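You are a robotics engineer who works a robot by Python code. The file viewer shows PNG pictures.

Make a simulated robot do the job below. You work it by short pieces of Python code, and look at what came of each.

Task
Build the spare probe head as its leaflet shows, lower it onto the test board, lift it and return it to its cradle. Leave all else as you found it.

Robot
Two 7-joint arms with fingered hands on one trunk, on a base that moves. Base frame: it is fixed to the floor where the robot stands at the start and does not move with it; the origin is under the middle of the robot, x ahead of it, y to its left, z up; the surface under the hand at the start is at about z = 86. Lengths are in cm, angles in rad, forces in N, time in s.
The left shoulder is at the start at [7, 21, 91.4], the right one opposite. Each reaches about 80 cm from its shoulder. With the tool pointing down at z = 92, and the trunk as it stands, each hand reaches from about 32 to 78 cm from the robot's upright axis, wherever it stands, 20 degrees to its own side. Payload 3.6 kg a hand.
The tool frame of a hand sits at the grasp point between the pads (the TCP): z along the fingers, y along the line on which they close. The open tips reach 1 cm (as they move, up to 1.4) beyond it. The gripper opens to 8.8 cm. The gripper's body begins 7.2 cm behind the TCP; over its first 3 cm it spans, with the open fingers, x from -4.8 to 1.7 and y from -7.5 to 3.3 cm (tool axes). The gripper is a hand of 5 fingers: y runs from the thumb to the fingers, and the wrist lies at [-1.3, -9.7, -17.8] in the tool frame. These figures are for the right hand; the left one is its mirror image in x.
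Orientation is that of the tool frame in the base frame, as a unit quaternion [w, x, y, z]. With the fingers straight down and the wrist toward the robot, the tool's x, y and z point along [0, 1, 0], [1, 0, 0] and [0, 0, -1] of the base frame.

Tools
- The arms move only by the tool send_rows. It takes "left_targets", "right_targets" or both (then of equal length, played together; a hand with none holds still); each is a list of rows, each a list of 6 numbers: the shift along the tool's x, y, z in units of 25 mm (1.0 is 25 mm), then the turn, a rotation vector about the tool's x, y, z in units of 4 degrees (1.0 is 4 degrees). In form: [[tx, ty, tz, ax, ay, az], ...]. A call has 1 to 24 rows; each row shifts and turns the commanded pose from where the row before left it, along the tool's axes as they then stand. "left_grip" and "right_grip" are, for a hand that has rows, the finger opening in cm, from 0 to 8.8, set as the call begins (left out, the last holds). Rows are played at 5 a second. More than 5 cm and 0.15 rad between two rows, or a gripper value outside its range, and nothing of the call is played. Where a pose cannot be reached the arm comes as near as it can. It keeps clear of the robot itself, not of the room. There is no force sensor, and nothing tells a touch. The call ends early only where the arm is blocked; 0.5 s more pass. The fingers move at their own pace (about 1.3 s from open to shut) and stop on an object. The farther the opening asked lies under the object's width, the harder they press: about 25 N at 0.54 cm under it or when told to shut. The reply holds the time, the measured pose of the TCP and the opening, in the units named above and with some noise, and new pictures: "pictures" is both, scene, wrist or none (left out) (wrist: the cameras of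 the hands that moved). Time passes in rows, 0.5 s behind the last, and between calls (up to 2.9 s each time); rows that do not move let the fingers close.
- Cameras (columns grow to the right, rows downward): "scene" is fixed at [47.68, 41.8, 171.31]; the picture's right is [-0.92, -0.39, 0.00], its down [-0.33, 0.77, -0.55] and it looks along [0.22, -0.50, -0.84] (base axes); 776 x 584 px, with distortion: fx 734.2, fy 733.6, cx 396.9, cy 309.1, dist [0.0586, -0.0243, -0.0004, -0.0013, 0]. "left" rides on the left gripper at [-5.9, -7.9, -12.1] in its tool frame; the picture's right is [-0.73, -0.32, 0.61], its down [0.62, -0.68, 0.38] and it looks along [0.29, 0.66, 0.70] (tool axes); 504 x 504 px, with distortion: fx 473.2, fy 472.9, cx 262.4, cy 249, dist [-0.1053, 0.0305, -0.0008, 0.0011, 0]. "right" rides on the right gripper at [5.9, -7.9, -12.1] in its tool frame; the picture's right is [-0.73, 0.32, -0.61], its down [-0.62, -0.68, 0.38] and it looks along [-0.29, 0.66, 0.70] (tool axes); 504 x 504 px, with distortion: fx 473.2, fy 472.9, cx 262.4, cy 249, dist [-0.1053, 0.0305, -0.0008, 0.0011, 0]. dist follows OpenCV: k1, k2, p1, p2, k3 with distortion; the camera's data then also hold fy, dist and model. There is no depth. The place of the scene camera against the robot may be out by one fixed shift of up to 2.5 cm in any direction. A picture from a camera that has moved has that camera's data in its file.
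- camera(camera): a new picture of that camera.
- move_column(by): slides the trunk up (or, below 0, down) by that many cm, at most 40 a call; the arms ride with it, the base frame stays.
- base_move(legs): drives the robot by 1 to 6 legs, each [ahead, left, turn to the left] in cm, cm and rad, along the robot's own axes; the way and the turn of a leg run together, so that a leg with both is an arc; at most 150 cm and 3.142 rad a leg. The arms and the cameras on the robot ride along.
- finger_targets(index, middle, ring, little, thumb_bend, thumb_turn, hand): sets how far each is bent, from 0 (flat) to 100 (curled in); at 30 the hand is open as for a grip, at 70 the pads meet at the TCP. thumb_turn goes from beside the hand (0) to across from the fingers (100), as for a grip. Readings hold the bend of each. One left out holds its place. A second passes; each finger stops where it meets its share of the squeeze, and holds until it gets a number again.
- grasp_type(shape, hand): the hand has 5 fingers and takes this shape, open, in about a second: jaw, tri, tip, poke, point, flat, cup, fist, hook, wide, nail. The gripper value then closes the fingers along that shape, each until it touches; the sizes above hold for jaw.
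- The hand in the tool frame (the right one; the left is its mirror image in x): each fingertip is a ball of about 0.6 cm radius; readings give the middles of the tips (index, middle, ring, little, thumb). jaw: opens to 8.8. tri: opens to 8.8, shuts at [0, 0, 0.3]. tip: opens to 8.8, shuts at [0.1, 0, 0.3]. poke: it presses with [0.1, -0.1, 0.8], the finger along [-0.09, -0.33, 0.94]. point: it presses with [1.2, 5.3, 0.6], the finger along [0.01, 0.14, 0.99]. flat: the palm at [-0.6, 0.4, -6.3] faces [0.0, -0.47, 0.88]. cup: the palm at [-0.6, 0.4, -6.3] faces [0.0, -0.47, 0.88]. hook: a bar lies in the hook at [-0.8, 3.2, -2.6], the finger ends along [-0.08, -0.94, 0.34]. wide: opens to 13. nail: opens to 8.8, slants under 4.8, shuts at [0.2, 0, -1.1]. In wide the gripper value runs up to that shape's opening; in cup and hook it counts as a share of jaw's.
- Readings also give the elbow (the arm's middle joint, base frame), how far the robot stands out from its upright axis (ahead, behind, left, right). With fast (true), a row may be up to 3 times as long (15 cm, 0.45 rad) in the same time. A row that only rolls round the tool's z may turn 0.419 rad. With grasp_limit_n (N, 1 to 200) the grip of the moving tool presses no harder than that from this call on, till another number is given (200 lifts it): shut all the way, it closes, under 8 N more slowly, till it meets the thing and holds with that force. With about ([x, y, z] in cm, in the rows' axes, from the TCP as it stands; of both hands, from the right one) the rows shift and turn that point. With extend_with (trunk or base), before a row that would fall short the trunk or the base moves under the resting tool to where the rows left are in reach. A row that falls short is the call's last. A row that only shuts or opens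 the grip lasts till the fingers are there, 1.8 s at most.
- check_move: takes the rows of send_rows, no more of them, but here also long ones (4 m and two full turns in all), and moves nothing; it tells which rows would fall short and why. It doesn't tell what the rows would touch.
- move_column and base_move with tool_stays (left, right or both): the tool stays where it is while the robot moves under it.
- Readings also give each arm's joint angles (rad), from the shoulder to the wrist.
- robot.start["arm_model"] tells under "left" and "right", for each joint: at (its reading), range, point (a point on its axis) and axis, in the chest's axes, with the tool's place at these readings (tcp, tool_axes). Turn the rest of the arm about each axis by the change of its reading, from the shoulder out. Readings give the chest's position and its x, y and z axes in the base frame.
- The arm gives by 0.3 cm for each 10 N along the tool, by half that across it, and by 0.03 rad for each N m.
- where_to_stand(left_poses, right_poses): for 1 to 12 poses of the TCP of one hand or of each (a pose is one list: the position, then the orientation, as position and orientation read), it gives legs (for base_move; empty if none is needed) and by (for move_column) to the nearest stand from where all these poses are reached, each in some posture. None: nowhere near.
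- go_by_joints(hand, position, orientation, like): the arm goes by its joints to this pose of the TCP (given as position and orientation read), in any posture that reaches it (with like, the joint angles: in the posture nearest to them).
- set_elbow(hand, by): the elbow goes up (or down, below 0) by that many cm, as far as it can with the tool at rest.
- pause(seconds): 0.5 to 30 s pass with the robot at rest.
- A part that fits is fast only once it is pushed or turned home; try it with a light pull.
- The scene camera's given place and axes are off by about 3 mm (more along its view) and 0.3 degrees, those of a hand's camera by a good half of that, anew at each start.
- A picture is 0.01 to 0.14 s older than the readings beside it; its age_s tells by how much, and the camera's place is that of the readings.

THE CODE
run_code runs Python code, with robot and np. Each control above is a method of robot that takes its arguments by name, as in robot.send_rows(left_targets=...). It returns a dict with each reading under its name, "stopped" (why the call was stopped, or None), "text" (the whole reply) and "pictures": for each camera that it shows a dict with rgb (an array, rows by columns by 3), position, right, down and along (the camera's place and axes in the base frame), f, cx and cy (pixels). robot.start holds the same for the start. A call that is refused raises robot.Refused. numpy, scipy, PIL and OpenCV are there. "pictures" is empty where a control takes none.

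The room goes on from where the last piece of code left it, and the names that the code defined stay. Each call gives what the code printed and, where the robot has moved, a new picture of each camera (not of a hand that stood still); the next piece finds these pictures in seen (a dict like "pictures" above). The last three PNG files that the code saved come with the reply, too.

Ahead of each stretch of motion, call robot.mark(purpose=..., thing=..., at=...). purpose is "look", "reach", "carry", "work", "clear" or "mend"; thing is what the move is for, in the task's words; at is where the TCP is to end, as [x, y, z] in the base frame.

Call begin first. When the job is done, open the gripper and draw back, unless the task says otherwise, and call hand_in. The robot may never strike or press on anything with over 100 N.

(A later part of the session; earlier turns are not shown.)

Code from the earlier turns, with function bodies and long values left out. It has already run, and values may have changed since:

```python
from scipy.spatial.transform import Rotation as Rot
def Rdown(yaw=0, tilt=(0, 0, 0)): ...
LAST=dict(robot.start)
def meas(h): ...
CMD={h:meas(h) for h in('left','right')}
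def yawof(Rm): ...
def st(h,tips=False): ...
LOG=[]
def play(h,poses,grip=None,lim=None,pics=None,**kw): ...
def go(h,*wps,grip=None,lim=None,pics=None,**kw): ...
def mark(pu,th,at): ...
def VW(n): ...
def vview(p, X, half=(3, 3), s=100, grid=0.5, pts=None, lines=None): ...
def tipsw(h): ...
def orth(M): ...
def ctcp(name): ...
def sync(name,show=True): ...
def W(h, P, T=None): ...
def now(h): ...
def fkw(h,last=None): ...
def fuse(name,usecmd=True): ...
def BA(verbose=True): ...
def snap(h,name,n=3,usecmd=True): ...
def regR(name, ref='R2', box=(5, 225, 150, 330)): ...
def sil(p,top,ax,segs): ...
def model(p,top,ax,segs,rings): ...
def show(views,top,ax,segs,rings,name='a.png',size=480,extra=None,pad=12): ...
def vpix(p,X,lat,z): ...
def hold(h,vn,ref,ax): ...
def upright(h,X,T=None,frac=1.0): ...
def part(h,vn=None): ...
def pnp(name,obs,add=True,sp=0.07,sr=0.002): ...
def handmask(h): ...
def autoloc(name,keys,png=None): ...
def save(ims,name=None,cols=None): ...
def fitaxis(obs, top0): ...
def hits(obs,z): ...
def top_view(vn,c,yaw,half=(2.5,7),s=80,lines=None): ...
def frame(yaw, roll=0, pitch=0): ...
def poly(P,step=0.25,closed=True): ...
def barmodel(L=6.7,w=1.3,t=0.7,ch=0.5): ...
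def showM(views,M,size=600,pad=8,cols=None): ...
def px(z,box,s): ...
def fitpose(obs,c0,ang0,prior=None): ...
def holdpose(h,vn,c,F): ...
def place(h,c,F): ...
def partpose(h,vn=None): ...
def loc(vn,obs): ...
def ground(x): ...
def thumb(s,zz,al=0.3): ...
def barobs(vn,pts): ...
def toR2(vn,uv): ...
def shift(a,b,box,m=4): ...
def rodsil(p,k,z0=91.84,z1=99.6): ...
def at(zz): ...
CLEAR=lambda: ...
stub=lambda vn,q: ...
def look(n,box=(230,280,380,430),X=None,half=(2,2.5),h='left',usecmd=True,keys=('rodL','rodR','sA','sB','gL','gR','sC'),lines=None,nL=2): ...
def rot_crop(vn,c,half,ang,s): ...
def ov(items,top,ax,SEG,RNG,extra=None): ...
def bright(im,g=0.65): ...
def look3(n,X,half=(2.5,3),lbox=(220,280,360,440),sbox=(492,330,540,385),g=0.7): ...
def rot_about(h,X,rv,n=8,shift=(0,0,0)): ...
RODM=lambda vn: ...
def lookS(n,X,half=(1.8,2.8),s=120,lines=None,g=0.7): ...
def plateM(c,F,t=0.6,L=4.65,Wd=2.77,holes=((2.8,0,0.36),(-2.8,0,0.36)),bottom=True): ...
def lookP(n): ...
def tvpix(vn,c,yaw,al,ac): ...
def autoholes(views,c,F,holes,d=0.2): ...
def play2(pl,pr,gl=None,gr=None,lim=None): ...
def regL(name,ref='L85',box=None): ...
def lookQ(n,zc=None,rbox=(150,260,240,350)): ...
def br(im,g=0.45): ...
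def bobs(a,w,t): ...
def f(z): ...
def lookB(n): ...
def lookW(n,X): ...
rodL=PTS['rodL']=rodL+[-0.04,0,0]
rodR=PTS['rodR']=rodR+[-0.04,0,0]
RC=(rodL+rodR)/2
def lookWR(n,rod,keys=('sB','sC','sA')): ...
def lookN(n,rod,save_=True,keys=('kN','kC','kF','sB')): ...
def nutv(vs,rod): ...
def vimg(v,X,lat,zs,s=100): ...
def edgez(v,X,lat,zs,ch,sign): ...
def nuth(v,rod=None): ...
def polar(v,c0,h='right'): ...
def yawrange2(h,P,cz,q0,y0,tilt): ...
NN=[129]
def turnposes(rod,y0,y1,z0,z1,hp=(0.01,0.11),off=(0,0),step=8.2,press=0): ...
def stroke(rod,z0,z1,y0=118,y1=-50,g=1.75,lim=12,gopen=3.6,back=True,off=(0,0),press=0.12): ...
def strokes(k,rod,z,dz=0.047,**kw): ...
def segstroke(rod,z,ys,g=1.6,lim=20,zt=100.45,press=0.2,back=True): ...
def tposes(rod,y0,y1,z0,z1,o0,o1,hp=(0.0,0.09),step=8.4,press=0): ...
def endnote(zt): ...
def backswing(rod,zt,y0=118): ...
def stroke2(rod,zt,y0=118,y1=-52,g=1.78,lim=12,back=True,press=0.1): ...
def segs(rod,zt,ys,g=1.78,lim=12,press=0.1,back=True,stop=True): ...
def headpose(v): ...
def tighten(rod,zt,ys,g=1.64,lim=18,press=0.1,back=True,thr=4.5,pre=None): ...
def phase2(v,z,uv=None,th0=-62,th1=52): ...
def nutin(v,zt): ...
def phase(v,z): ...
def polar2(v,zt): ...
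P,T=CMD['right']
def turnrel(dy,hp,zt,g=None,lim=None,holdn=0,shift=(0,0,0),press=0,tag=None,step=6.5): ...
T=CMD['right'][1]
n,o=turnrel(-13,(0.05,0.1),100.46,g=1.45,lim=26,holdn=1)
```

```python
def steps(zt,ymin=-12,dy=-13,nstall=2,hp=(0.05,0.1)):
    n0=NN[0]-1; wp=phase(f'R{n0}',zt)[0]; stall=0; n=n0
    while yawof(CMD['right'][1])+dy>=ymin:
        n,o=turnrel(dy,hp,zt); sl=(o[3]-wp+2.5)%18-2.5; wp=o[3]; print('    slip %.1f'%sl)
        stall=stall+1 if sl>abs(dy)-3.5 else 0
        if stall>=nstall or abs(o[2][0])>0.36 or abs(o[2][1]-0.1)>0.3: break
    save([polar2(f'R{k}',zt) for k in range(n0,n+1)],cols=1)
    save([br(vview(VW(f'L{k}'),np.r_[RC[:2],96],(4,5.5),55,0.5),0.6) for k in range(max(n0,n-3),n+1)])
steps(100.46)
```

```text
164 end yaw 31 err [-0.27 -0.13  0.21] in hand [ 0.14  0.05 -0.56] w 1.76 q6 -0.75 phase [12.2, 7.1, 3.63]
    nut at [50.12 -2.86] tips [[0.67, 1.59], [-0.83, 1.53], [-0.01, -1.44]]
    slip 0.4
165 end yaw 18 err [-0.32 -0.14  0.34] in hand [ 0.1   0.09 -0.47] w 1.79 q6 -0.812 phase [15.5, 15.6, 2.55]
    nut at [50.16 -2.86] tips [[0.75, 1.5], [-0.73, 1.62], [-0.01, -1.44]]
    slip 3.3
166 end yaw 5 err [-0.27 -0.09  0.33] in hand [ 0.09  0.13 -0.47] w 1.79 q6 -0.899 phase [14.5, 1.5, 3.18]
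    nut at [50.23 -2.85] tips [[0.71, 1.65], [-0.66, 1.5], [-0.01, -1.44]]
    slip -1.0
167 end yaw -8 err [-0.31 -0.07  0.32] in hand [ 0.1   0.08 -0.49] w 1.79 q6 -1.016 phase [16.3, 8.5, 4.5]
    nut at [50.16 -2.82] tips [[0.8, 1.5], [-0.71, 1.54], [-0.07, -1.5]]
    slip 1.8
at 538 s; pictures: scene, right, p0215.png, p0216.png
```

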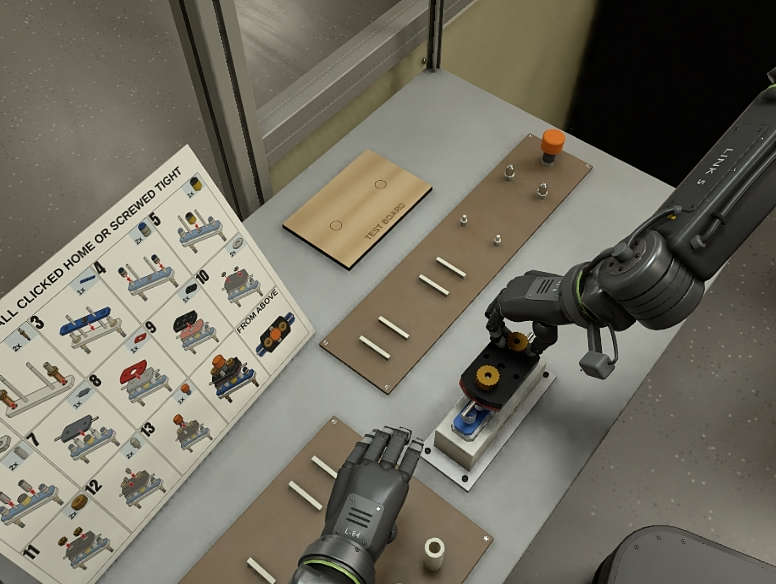

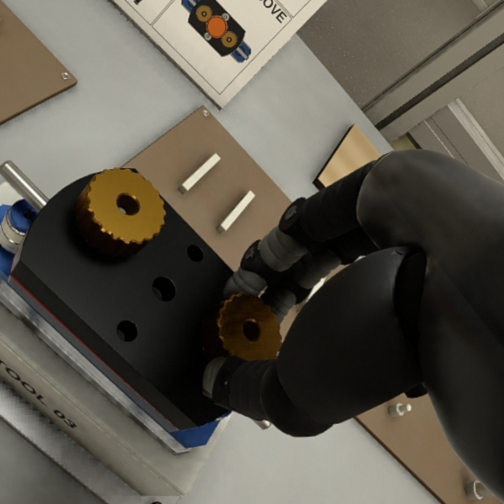

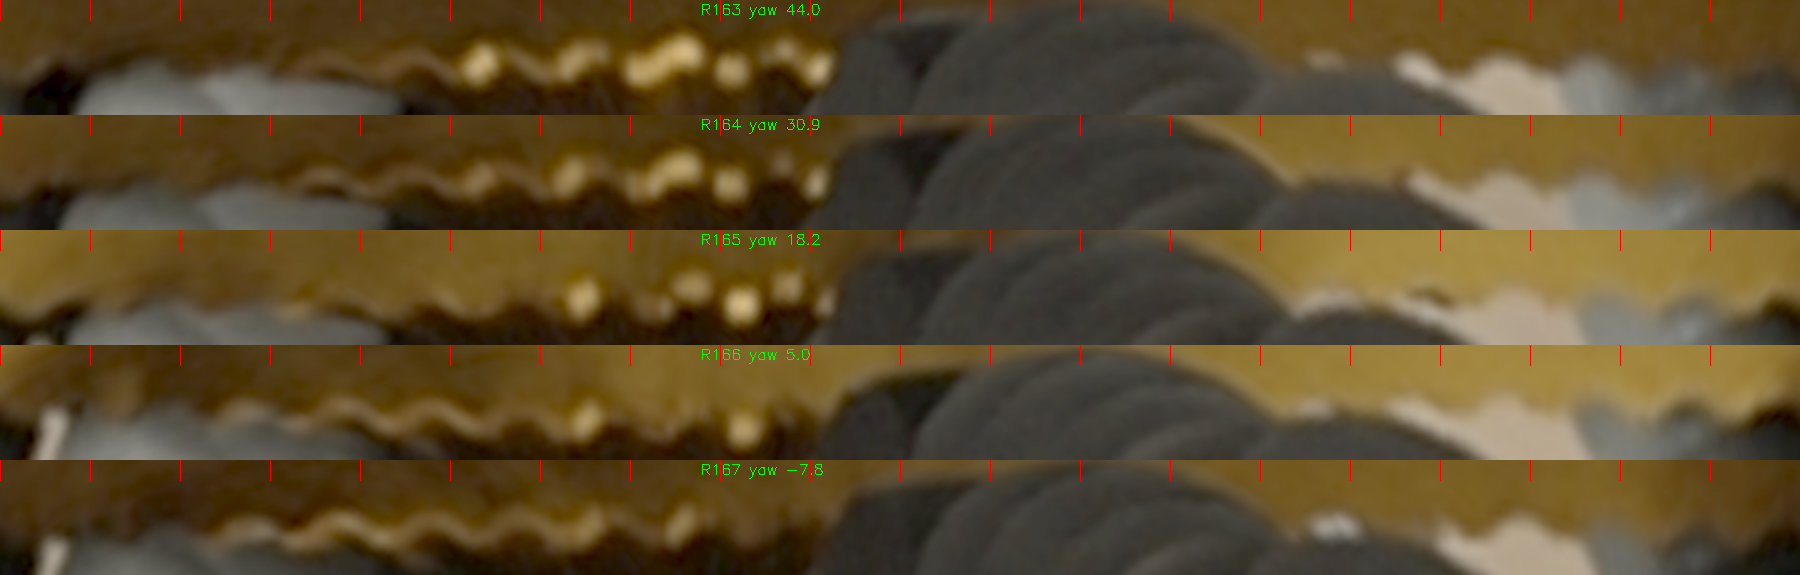

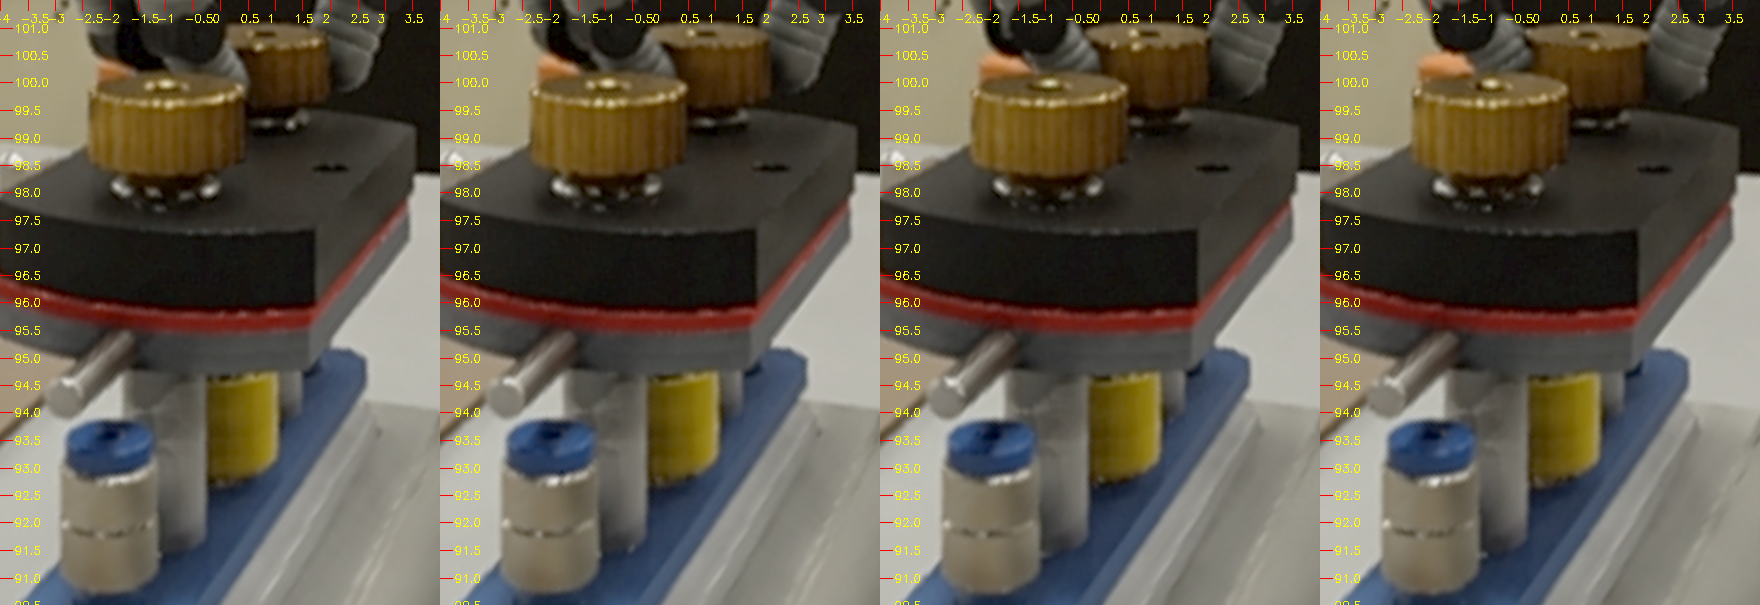

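```python
def regrip(zt,y0=100,hp=(0.08,0.1),c=None,zin=-0.45,via=None):
    # swing back open about the nut, look, return the shift that centres it
    P,T=CMD['right']; ya=yawof(T); c=P+T@np.r_[hp,0] if c is None else c
    n=int(np.ceil(abs(y0-ya)/14))+1; w=np.ones(n); w[0]=w[-1]=0.5; u=np.cumsum(w)/w.sum()
    if via is None: play('right',[(P,T)]+[(c-Rdown(ya+(y0-ya)*t)@np.r_[hp,0],Rdown(ya+(y0-ya)*t)) for t in u],grip=3.4,fast=True)
    k=NN[0]; snap('right',f'Ro{k}',3); o=phase2(f'Ro{k}',zt); print('open',o); T=CMD['right'][1]
    d=T@(o[2]-np.r_[hp,zin]); assert np.linalg.norm(d)<0.6 and abs(o[1]-0.35)<0.06
    return d,o[3]
def firm(zt,d,wp,g=1.42,lim=28,ymin=-14,hp=(0.08,0.1),big=-26):
    n0=NN[0]; stall=0; dy=big; first=True
    while yawof(CMD['right'][1])+dy>=ymin:
        n,o=turnrel(dy,hp,zt,g=g,lim=lim,holdn=4,shift=d) if first else turnrel(dy,hp,zt); first=False
        sl=(o[3]-wp+2.5)%18-2.5; wp=o[3]; print('    step',dy,'slip %.1f'%sl)
        stall=stall+1 if (dy==-13 and sl>9.5) else 0
        if sl>4: dy=-13
        if yawof(CMD['right'][1])+dy<ymin: dy=-13
        if stall>=2 or abs(o[2][0]-0.05)>0.36 or abs(o[2][1]-0.1)>0.3: break
    save([polar2(f'Ro{n0}',zt)]+[polar2(f'R{k}',zt) for k in range(n0,n+1)],cols=1)
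    save([br(vview(VW(f'L{k}'),np.r_[RC[:2],96],(4,5.5),55,0.5),0.6) for k in range(max(n0,n-3),n+1)])
d,wp=regrip(100.45,y0=92); print(d)
firm(100.45,d,wp)
```

```text
open (array([ 50.128,  -2.86 , 100.45 ]), np.float64(0.32716860400980713), array([ 0.178,  0.118, -0.495]), np.float64(6.2), np.float64(8.1), np.float64(4.0))
[-0.098  0.015  0.045]
168 end yaw 66 err [-0.19 -0.1   0.12] in hand [ 0.02  0.1  -0.55] w 1.78 q6 -0.836 phase [9.0, 3.1, 4.66]
    nut at [50.24 -2.87] tips [[0.87, 1.47], [-0.71, 1.59], [-0.4, -1.51]]
    step -26 slip 2.8
169 end yaw 40 err [-0.27 -0.1   0.2 ] in hand [ 0.18  0.1  -0.5 ] w 1.75 q6 -0.705 phase [4.5, 8.4, 5.2]
    nut at [50.06 -2.77] tips [[0.81, 1.57], [-0.77, 1.64], [0.0, -1.51]]
    step -26 slip 13.5
170 end yaw 27 err [-0.33  0.01  0.34] in hand [-0.05  0.15 -0.4 ] w 1.76 q6 -0.744 phase [11.5, 2.4, 4.21]
    nut at [50.19 -2.88] tips [[0.73, 1.54], [-0.8, 1.55], [0.32, -1.48]]
    step -13 slip 7.0
171 end yaw 14 err [-0.35  0.09  0.33] in hand [-0.3   0.27 -0.42] w 1.78 q6 -0.859 phase [6.1, 2.0, 0.68]
    nut at [50.32 -3.06] tips [[0.66, 1.35], [-0.63, 1.76], [0.17, -1.31]]
    step -13 slip 12.6
172 end yaw 1 err [-0.44  0.18  0.4 ] in hand [-0.5   0.27 -0.38] w 1.77 q6 -0.967 phase [1.2, 2.3, 2.64]
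    nut at [50.16 -3.25] tips [[0.63, 1.2], [-0.58, 1.78], [-0.2, -1.37]]
    step -13 slip 13.1
at 549 s; pictures: scene, right, p0217.png, p0218.png
```

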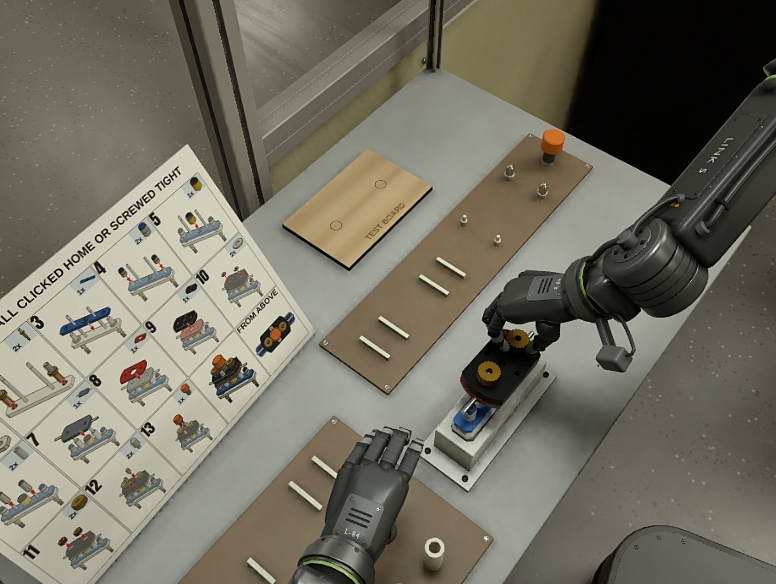

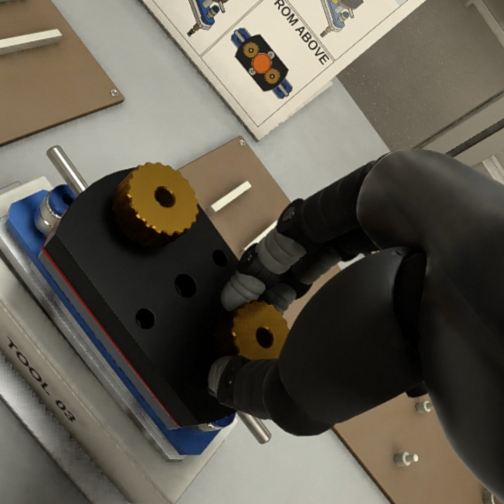

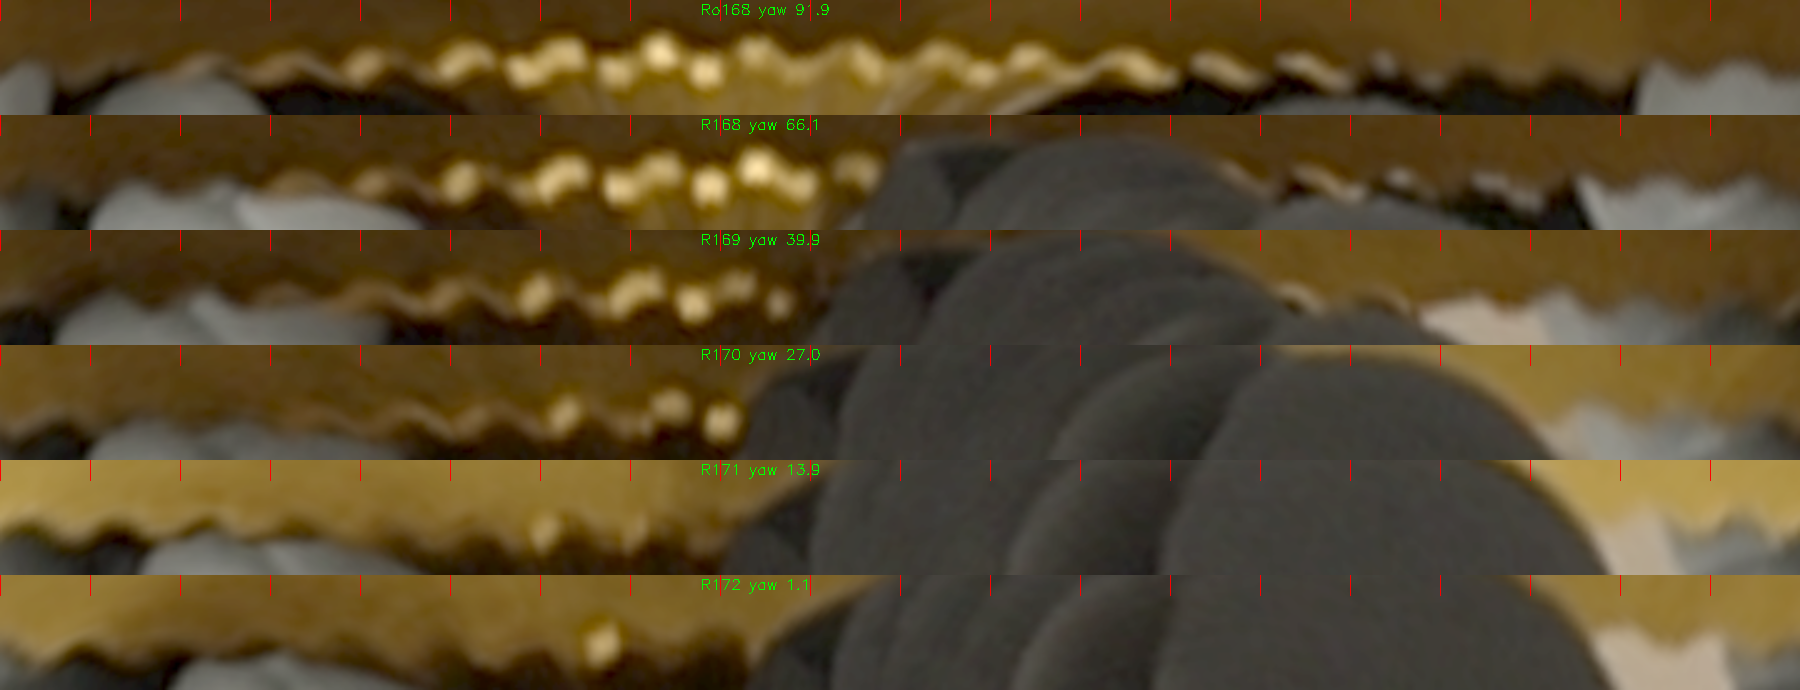

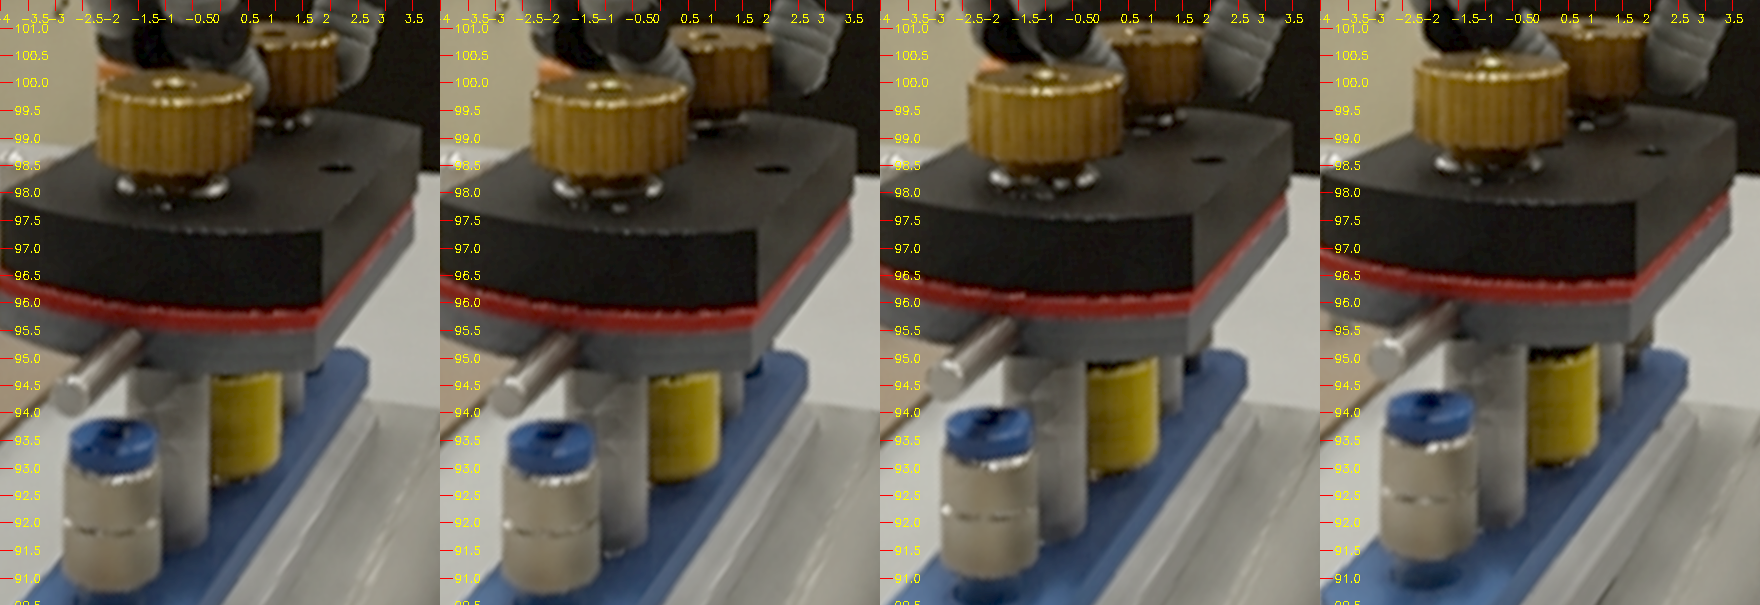

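```python
def quat2R(q): return Rot.from_quat([q[1],q[2],q[3],q[0]]).as_matrix()
print([k for k in LOG[-1][2].keys()])
for h,c,L in LOG[-45:]:
    if h!='right': continue
    key=[k for k in L if 'right' in k and 'orient' in k][0]; Rm=quat2R(L[key])
    print(L['time'],'yaw %.0f'%yawof(c[1]),'lag %.2f'%np.degrees(Rot.from_matrix(Rm@c[1].T).as_rotvec())[2],'w',L['right_gripper_width'],L['right_bend'])
```

```text
['stopped', 'text', 'time', 'left_position', 'left_orientation', 'left_gripper_width', 'left_shape', 'left_bend', 'left_fingertips', 'left_joint angles', 'left_elbow', 'right_position', 'right_orientation', 'right_gripper_width', 'right_shape', 'right_bend', 'right_fingertips', 'right_joint angles', 'right_elbow', 'trunk travel left (down, up)', 'robot x, y, heading', 'stands out', 'chest position', 'chest axes', 'pictures', 'arm_model', "left joints allow a turn about the tool's z of", "right joints allow a turn about the tool's z of"]
418.1 yaw 25 lag -0.01 w 1.82 [62.0, 62.0, 98.0, 100.0, 61.0, 100.0]
423.1 yaw 70 lag 0.02 w 1.81 [62.0, 62.0, 100.0, 100.0, 60.0, 100.0]
424.5 yaw 70 lag 0.02 w 1.75 [62.0, 62.0, 100.0, 100.0, 61.0, 100.0]
428.3 yaw -52 lag 0.07 w 1.85 [61.0, 61.0, 99.0, 100.0, 60.0, 100.0]
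432.9 yaw 118 lag 0.38 w 3.65 [54.0, 54.0, 95.0, 96.0, 53.0, 100.0]
438.3 yaw -52 lag 0.17 w 2.05 [61.0, 62.0, 100.0, 100.0, 60.0, 100.0]
442.7 yaw 118 lag 0.13 w 3.6 [54.0, 54.0, 95.0, 96.0, 52.0, 100.0]
448.0 yaw -52 lag 0.28 w 1.92 [62.0, 62.0, 100.0, 100.0, 60.0, 100.0]
452.3 yaw 118 lag -0.12 w 3.61 [53.0, 53.0, 95.0, 96.0, 52.0, 100.0]
458.5 yaw -52 lag 0.07 w 1.98 [62.0, 62.0, 100.0, 100.0, 60.0, 100.0]
462.9 yaw 118 lag 0.24 w 3.66 [53.0, 53.0, 95.0, 96.0, 53.0, 100.0]
468.9 yaw -52 lag 0.07 w 2.02 [62.0, 61.0, 100.0, 100.0, 60.0, 100.0]
473.3 yaw 118 lag 0.13 w 3.4 [54.0, 53.0, 95.0, 96.0, 56.0, 100.0]
479.1 yaw -52 lag -0.33 w 2.14 [62.0, 61.0, 100.0, 100.0, 61.0, 100.0]
483.5 yaw 118 lag 0.13 w 3.58 [54.0, 54.0, 95.0, 96.0, 54.0, 100.0]
489.8 yaw -52 lag -0.30 w 2.07 [61.0, 61.0, 100.0, 100.0, 61.0, 100.0]
494.2 yaw 118 lag 0.13 w 3.64 [54.0, 54.0, 95.0, 96.0, 53.0, 100.0]
500.4 yaw -52 lag -0.55 w 2.15 [62.0, 61.0, 100.0, 100.0, 60.0, 100.0]
504.7 yaw 118 lag -0.09 w 3.67 [54.0, 54.0, 95.0, 97.0, 52.0, 100.0]
506.9 yaw 73 lag -0.02 w 2.02 [62.0, 61.0, 100.0, 100.0, 61.0, 100.0]
508.9 yaw 28 lag -0.42 w 2.0 [61.0, 61.0, 100.0, 100.0, 60.0, 100.0]
510.9 yaw -17 lag -0.57 w 1.99 [62.0, 62.0, 100.0, 100.0, 60.0, 100.0]
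514.1 yaw 80 lag -0.10 w 3.6 [53.0, 54.0, 95.0, 96.0, 53.0, 100.0]
515.7 yaw 67 lag -0.18 w 2.08 [63.0, 60.0, 99.0, 99.0, 60.0, 100.0]
516.9 yaw 54 lag -0.25 w 1.85 [63.0, 60.0, 100.0, 100.0, 60.0, 100.0]
518.1 yaw 41 lag -0.18 w 1.98 [63.0, 61.0, 100.0, 100.0, 60.0, 100.0]
519.2 yaw 28 lag -0.10 w 1.92 [62.0, 60.0, 100.0, 100.0, 60.0, 100.0]
520.1 yaw 15 lag -0.05 w 2.0 [63.0, 60.0, 100.0, 100.0, 60.0, 100.0]
521.7 yaw -12 lag -0.02 w 1.94 [63.0, 61.0, 100.0, 100.0, 60.0, 100.0]
525.3 yaw 110 lag -0.08 w 3.43 [54.0, 55.0, 96.0, 97.0, 53.0, 100.0]
527.6 yaw 83 lag 0.12 w 1.87 [67.0, 60.0, 100.0, 100.0, 61.0, 100.0]
528.6 yaw 83 lag 0.12 w 3.11 [57.0, 55.0, 100.0, 100.0, 58.0, 100.0]
530.6 yaw 70 lag 0.08 w 1.9 [62.0, 61.0, 100.0, 100.0, 61.0, 100.0]
531.8 yaw 57 lag 0.12 w 2.02 [62.0, 62.0, 100.0, 100.0, 61.0, 100.0]
533.2 yaw 44 lag -0.05 w 1.8 [61.0, 61.0, 100.0, 100.0, 61.0, 100.0]
534.4 yaw 31 lag -0.08 w 1.76 [61.0, 61.0, 100.0, 100.0, 61.0, 100.0]
535.4 yaw 18 lag 0.23 w 1.79 [61.0, 61.0, 100.0, 100.0, 61.0, 100.0]
536.8 yaw 5 lag 0.11 w 1.79 [61.0, 61.0, 100.0, 100.0, 61.0, 100.0]
537.7 yaw -8 lag 0.30 w 1.79 [61.0, 61.0, 100.0, 100.0, 61.0, 100.0]
541.0 yaw 92 lag -0.17 w 3.43 [55.0, 54.0, 95.0, 96.0, 54.0, 100.0]
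543.4 yaw 66 lag 0.10 w 1.78 [62.0, 61.0, 100.0, 100.0, 61.0, 100.0]
545.5 yaw 40 lag -0.05 w 1.75 [61.0, 61.0, 100.0, 100.0, 62.0, 100.0]
546.7 yaw 27 lag 0.07 w 1.76 [62.0, 60.0, 100.0, 100.0, 62.0, 100.0]
547.9 yaw 14 lag -0.03 w 1.78 [63.0, 59.0, 100.0, 100.0, 63.0, 100.0]
549.2 yaw 1 lag 0.30 w 1.77 [65.0, 59.0, 100.0, 100.0, 62.0, 100.0]
at 549 s; pictures: none, as the robot has not moved
```

```python
print(LAST['text'])
save([br(vview(VW(v),rodR+[0,0,-0.3],(1.7,1.6),200,0.25),0.5) for v in ['Lx','L158','L167']])
save([br(vview(VW(v),rodL+[0,0,-0.3],(1.7,1.6),200,0.25),0.5) for v in ['Lx','L158','L167']])
```

```text
time: 549.2
left_position: [55.65, 17.55, 100.6]
left_orientation: [0.302, 0.953, 0.016, 0.005]
left_gripper_width: 7.38
left_shape: jaw
left_bend: [37.0, 37.0, 37.0, 41.0, 37.0, 98.0]
left_fingertips: [[-0.54, 4.16, 0.37], [1.0, 4.24, 0.26], [2.26, 4.28, -0.04], [3.68, 4.02, -1.26], [0.05, -4.28, 0.31]]
left_joint angles: [1.484, 0.911, -1.347, 1.3, 2.662, -1.229, -1.306]
left_elbow: [28.18, 43.22, 106.33]
right_position: [49.82, -2.62, 100.26]
right_orientation: [0.002, 0.699, 0.715, 0.001]
right_gripper_width: 1.77
right_shape: tri
right_bend: [65.0, 59.0, 100.0, 100.0, 62.0, 100.0]
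right_fingertips: [[0.63, 1.2, 0.31], [-0.58, 1.78, 0.4], [-2.1, -0.39, -5.51], [-3.11, -0.39, -5.93], [-0.2, -1.37, 0.25]]
right_joint angles: [2.44, 0.326, -2.197, 1.957, 1.564, -0.967, 1.552]
right_elbow: [27.59, -28.31, 129.19]
right joints allow a turn about the tool's z of: [1.222, -2.094]
trunk travel left (down, up): [-61.0, 33.0]
robot x, y, heading: [0.05, 0.3, -0.001]
stands out: [60.9, 26.7, 50.5, 35.2]
chest position: [0.4, 0.22, 107.51]
chest axes: [[1.0, 0.0, -0.0034], [-0.0001, 1.0, -0.0021], [0.0034, 0.0021, 1.0]]
scaled 0.9558823529411765
scaled 0.9558823529411765
at 549 s; pictures: p0219.png, p0220.png
```

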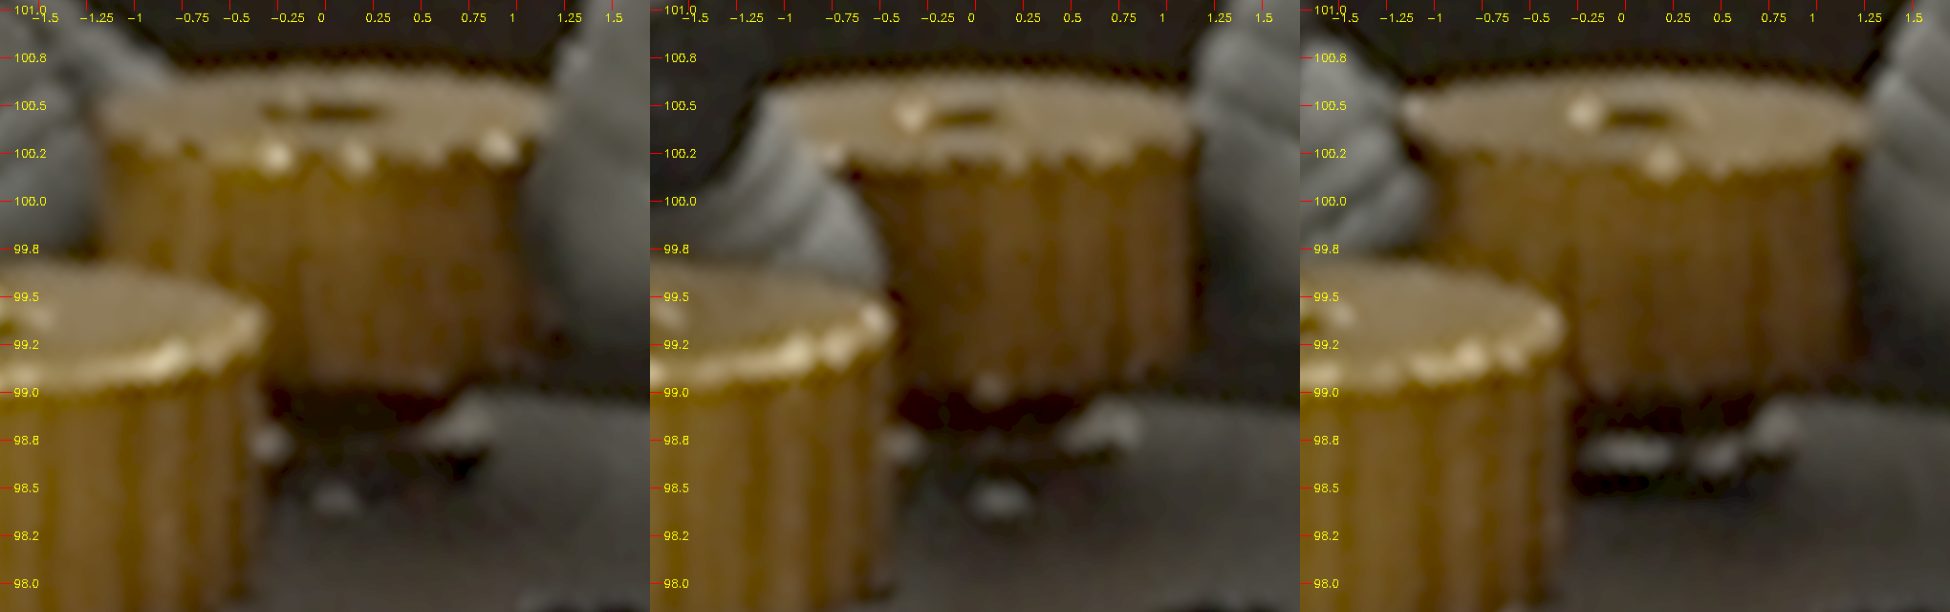

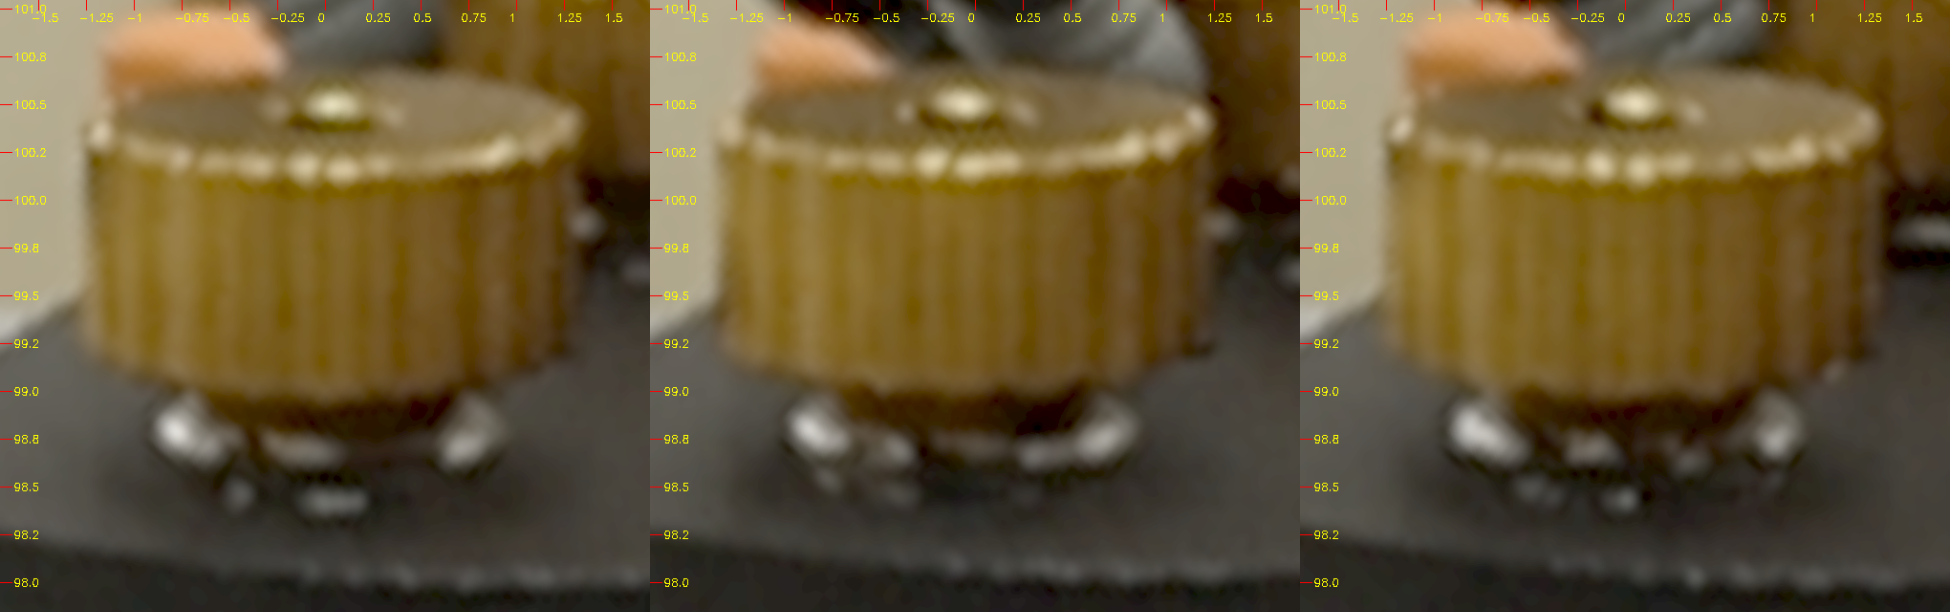

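```python
d,wp=regrip(100.42,y0=72); print(d)
firm(100.42,d,wp,g=1.4,lim=30,ymin=30,big=-13)
```

```text
open (array([ 50.176,  -2.926, 100.42 ]), np.float64(0.33281641094489595), array([-0.007,  0.125, -0.41 ]), np.float64(2.5), np.float64(2.5), np.float64(2.8))
[ 0.09  -0.003 -0.04 ]
173 end yaw 59 err [-0.3  -0.11  0.23] in hand [-0.2   0.17 -0.49] w 1.8 q6 -0.785 phase [14.0, 1.1, 5.23]
    nut at [50.48 -2.95] tips [[0.8, 1.27], [-0.94, 1.6], [-0.41, -1.48]]
    step -13 slip 11.5
174 end yaw 46 err [-0.24 -0.03  0.3 ] in hand [-0.11  0.16 -0.45] w 1.75 q6 -0.738 phase [3.1, 13.1, 5.21]
    nut at [50.4  -2.91] tips [[0.77, 1.38], [-0.74, 1.66], [-0.28, -1.52]]
    step -13 slip 7.1
175 end yaw 33 err [-0.13  0.12  0.44] in hand [-0.75  0.03 -0.36] w 0.96 q6 -0.731 phase [13.4, 10.5, 0.13]
    nut at [50.7  -3.44] tips [[0.55, 0.78], [-0.8, 0.93], [0.85, 0.33]]
    step -13 slip 10.3
at 557 s; pictures: scene, right, p0221.png, p0222.png
```

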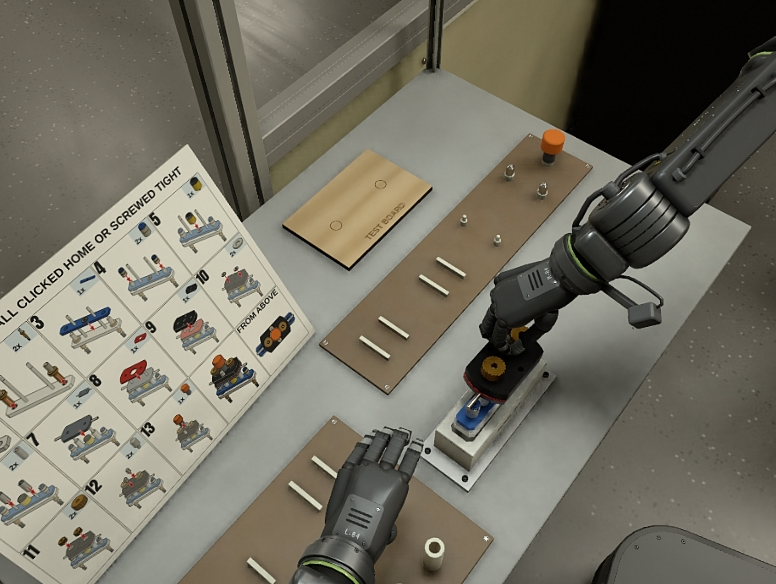

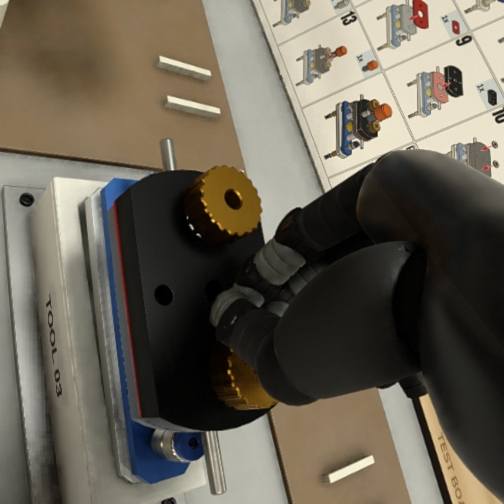

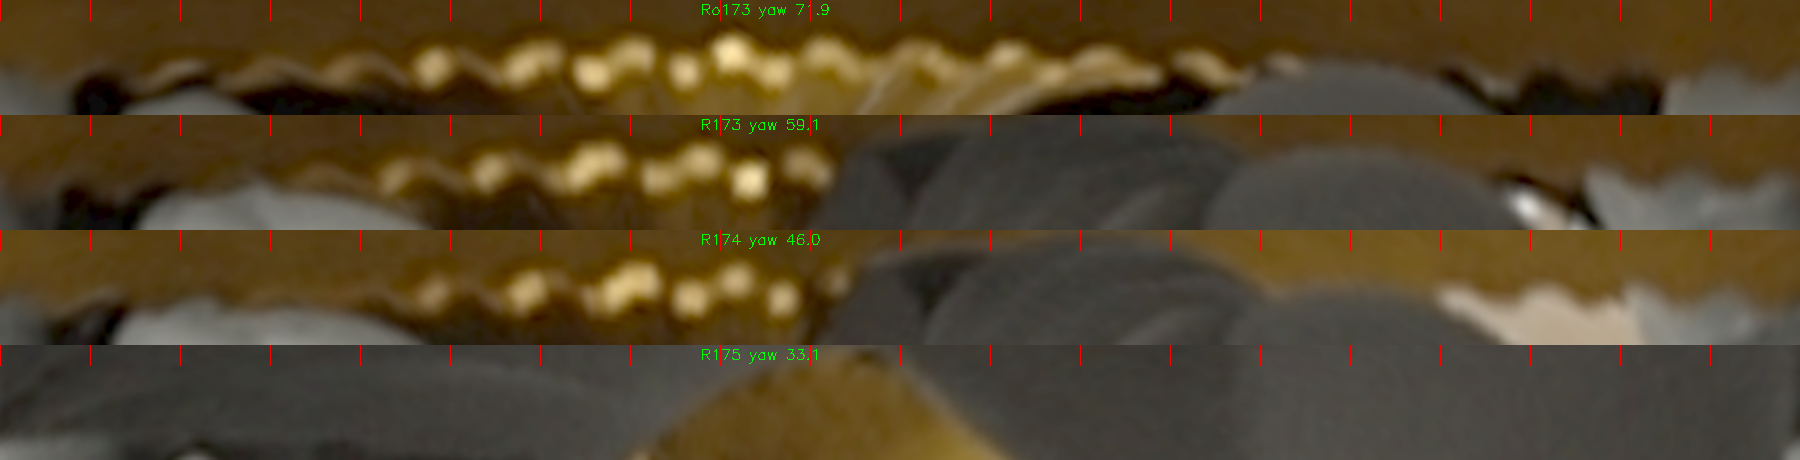

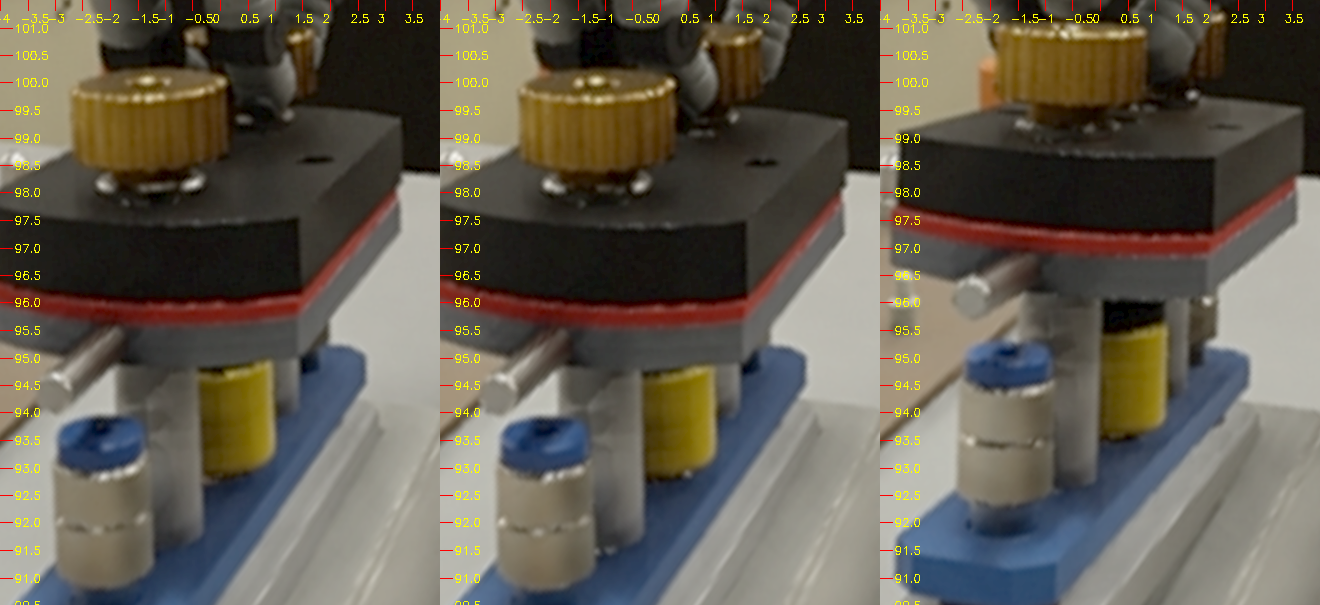

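```python
P,T=CMD['right']
mark('mend','probe head, rocked in its cradle',P+T@np.array([2.4,0,-0.3]))
go('right',(P+T@np.array([2.4,0,-0.3]),T),v=0.5,acc=0.3)
snap('right','R176',2); snap('left','L176',3); regL('L176'); st('right',True)
save([br(vview(VW(v),np.r_[RC[:2],95],(6,7),60,0.5),0.6) for v in ['Lx','L176']])
```

```text
shift -0.03 0.66 q 0.91
right t 558.9 p [ 48.8   -0.86 100.39] yaw 33.0 err [-0.246  0.027  0.316] rot [-0.15  0.21  0.03] w 1.42 q [2.36, 0.454, -2.129, 1.957, 1.662, -0.745, 0.918] cz 107.45
  tips [[0.74, 1.19, 0.35], [-0.65, 1.26, 0.32], [-2.09, -0.62, -4.75], [-2.97, -0.67, -5.2], [0.04, -1.47, 0.26]] bend [64.0, 64.0, 95.0, 97.0, 64.0, 100.0]
at 559 s; pictures: scene, right, p0223.png
```

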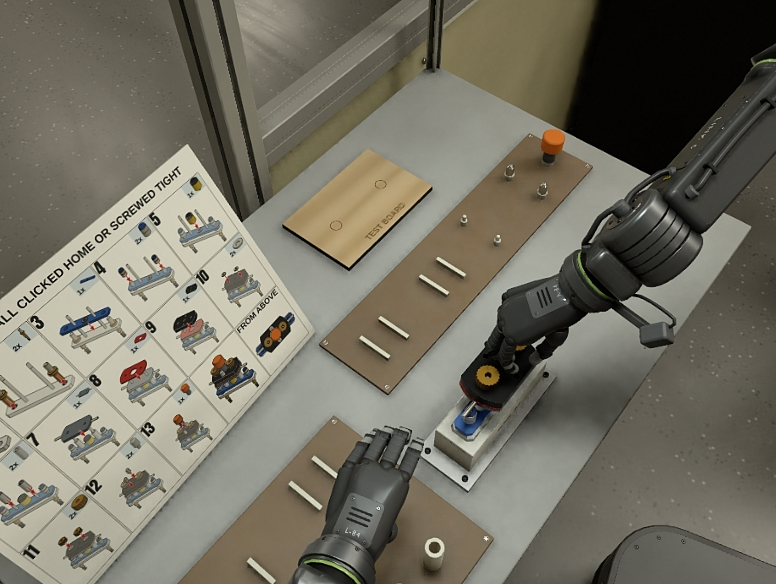

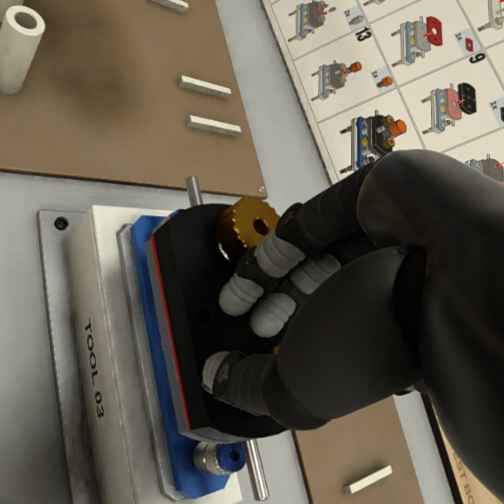

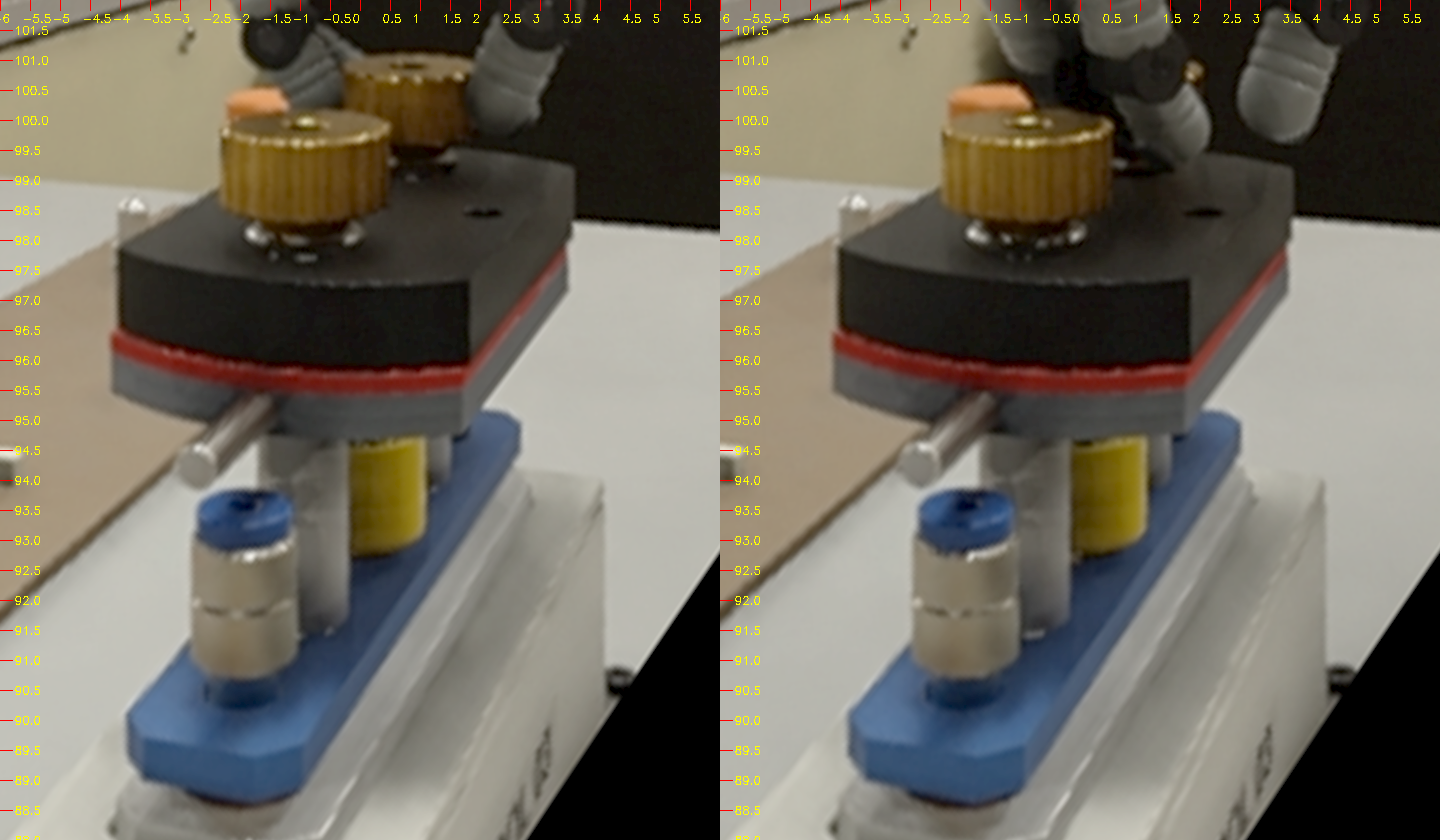

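```python
err=np.array([-0.22,-0.06,0.28]); hp=np.array([0.14,0.1])
T=Rdown(100); c=np.array([51.69,2.53,100.46])
Pg=c-T@np.r_[hp,-0.45]-err
P0,T0=CMD['right']
mark('reach','left knurled nut',Pg+err)
go('right',(P0+[0.1,0.1,1.7],Rdown(40)),(Pg+[0,0,1.9],Rdown(92)),(Pg,T),grip=3.4,v=2.5,w=0.14,blend=0.8,acc=0.8)
d,wp=regrip(100.46,y0=100,hp=hp,via=True); print(d); st('right')
```

```text
open (array([ 51.66 ,   2.519, 100.46 ]), np.float64(0.38780779812547106), array([ 0.339,  0.053, -0.643]), np.float64(7.0), np.float64(16.8), np.float64(5.46))
[-0.188 -0.081  0.193]
right t 561.7 p [51.91  2.61 99.83] yaw 99.9 err [-0.155  0.094  0.1  ] rot [ 0.1   0.12 -0.13] w 3.4 q [1.824, 0.367, -1.63, 1.337, 2.258, -1.197, -0.838] cz 107.42
at 562 s; pictures: scene, right
```

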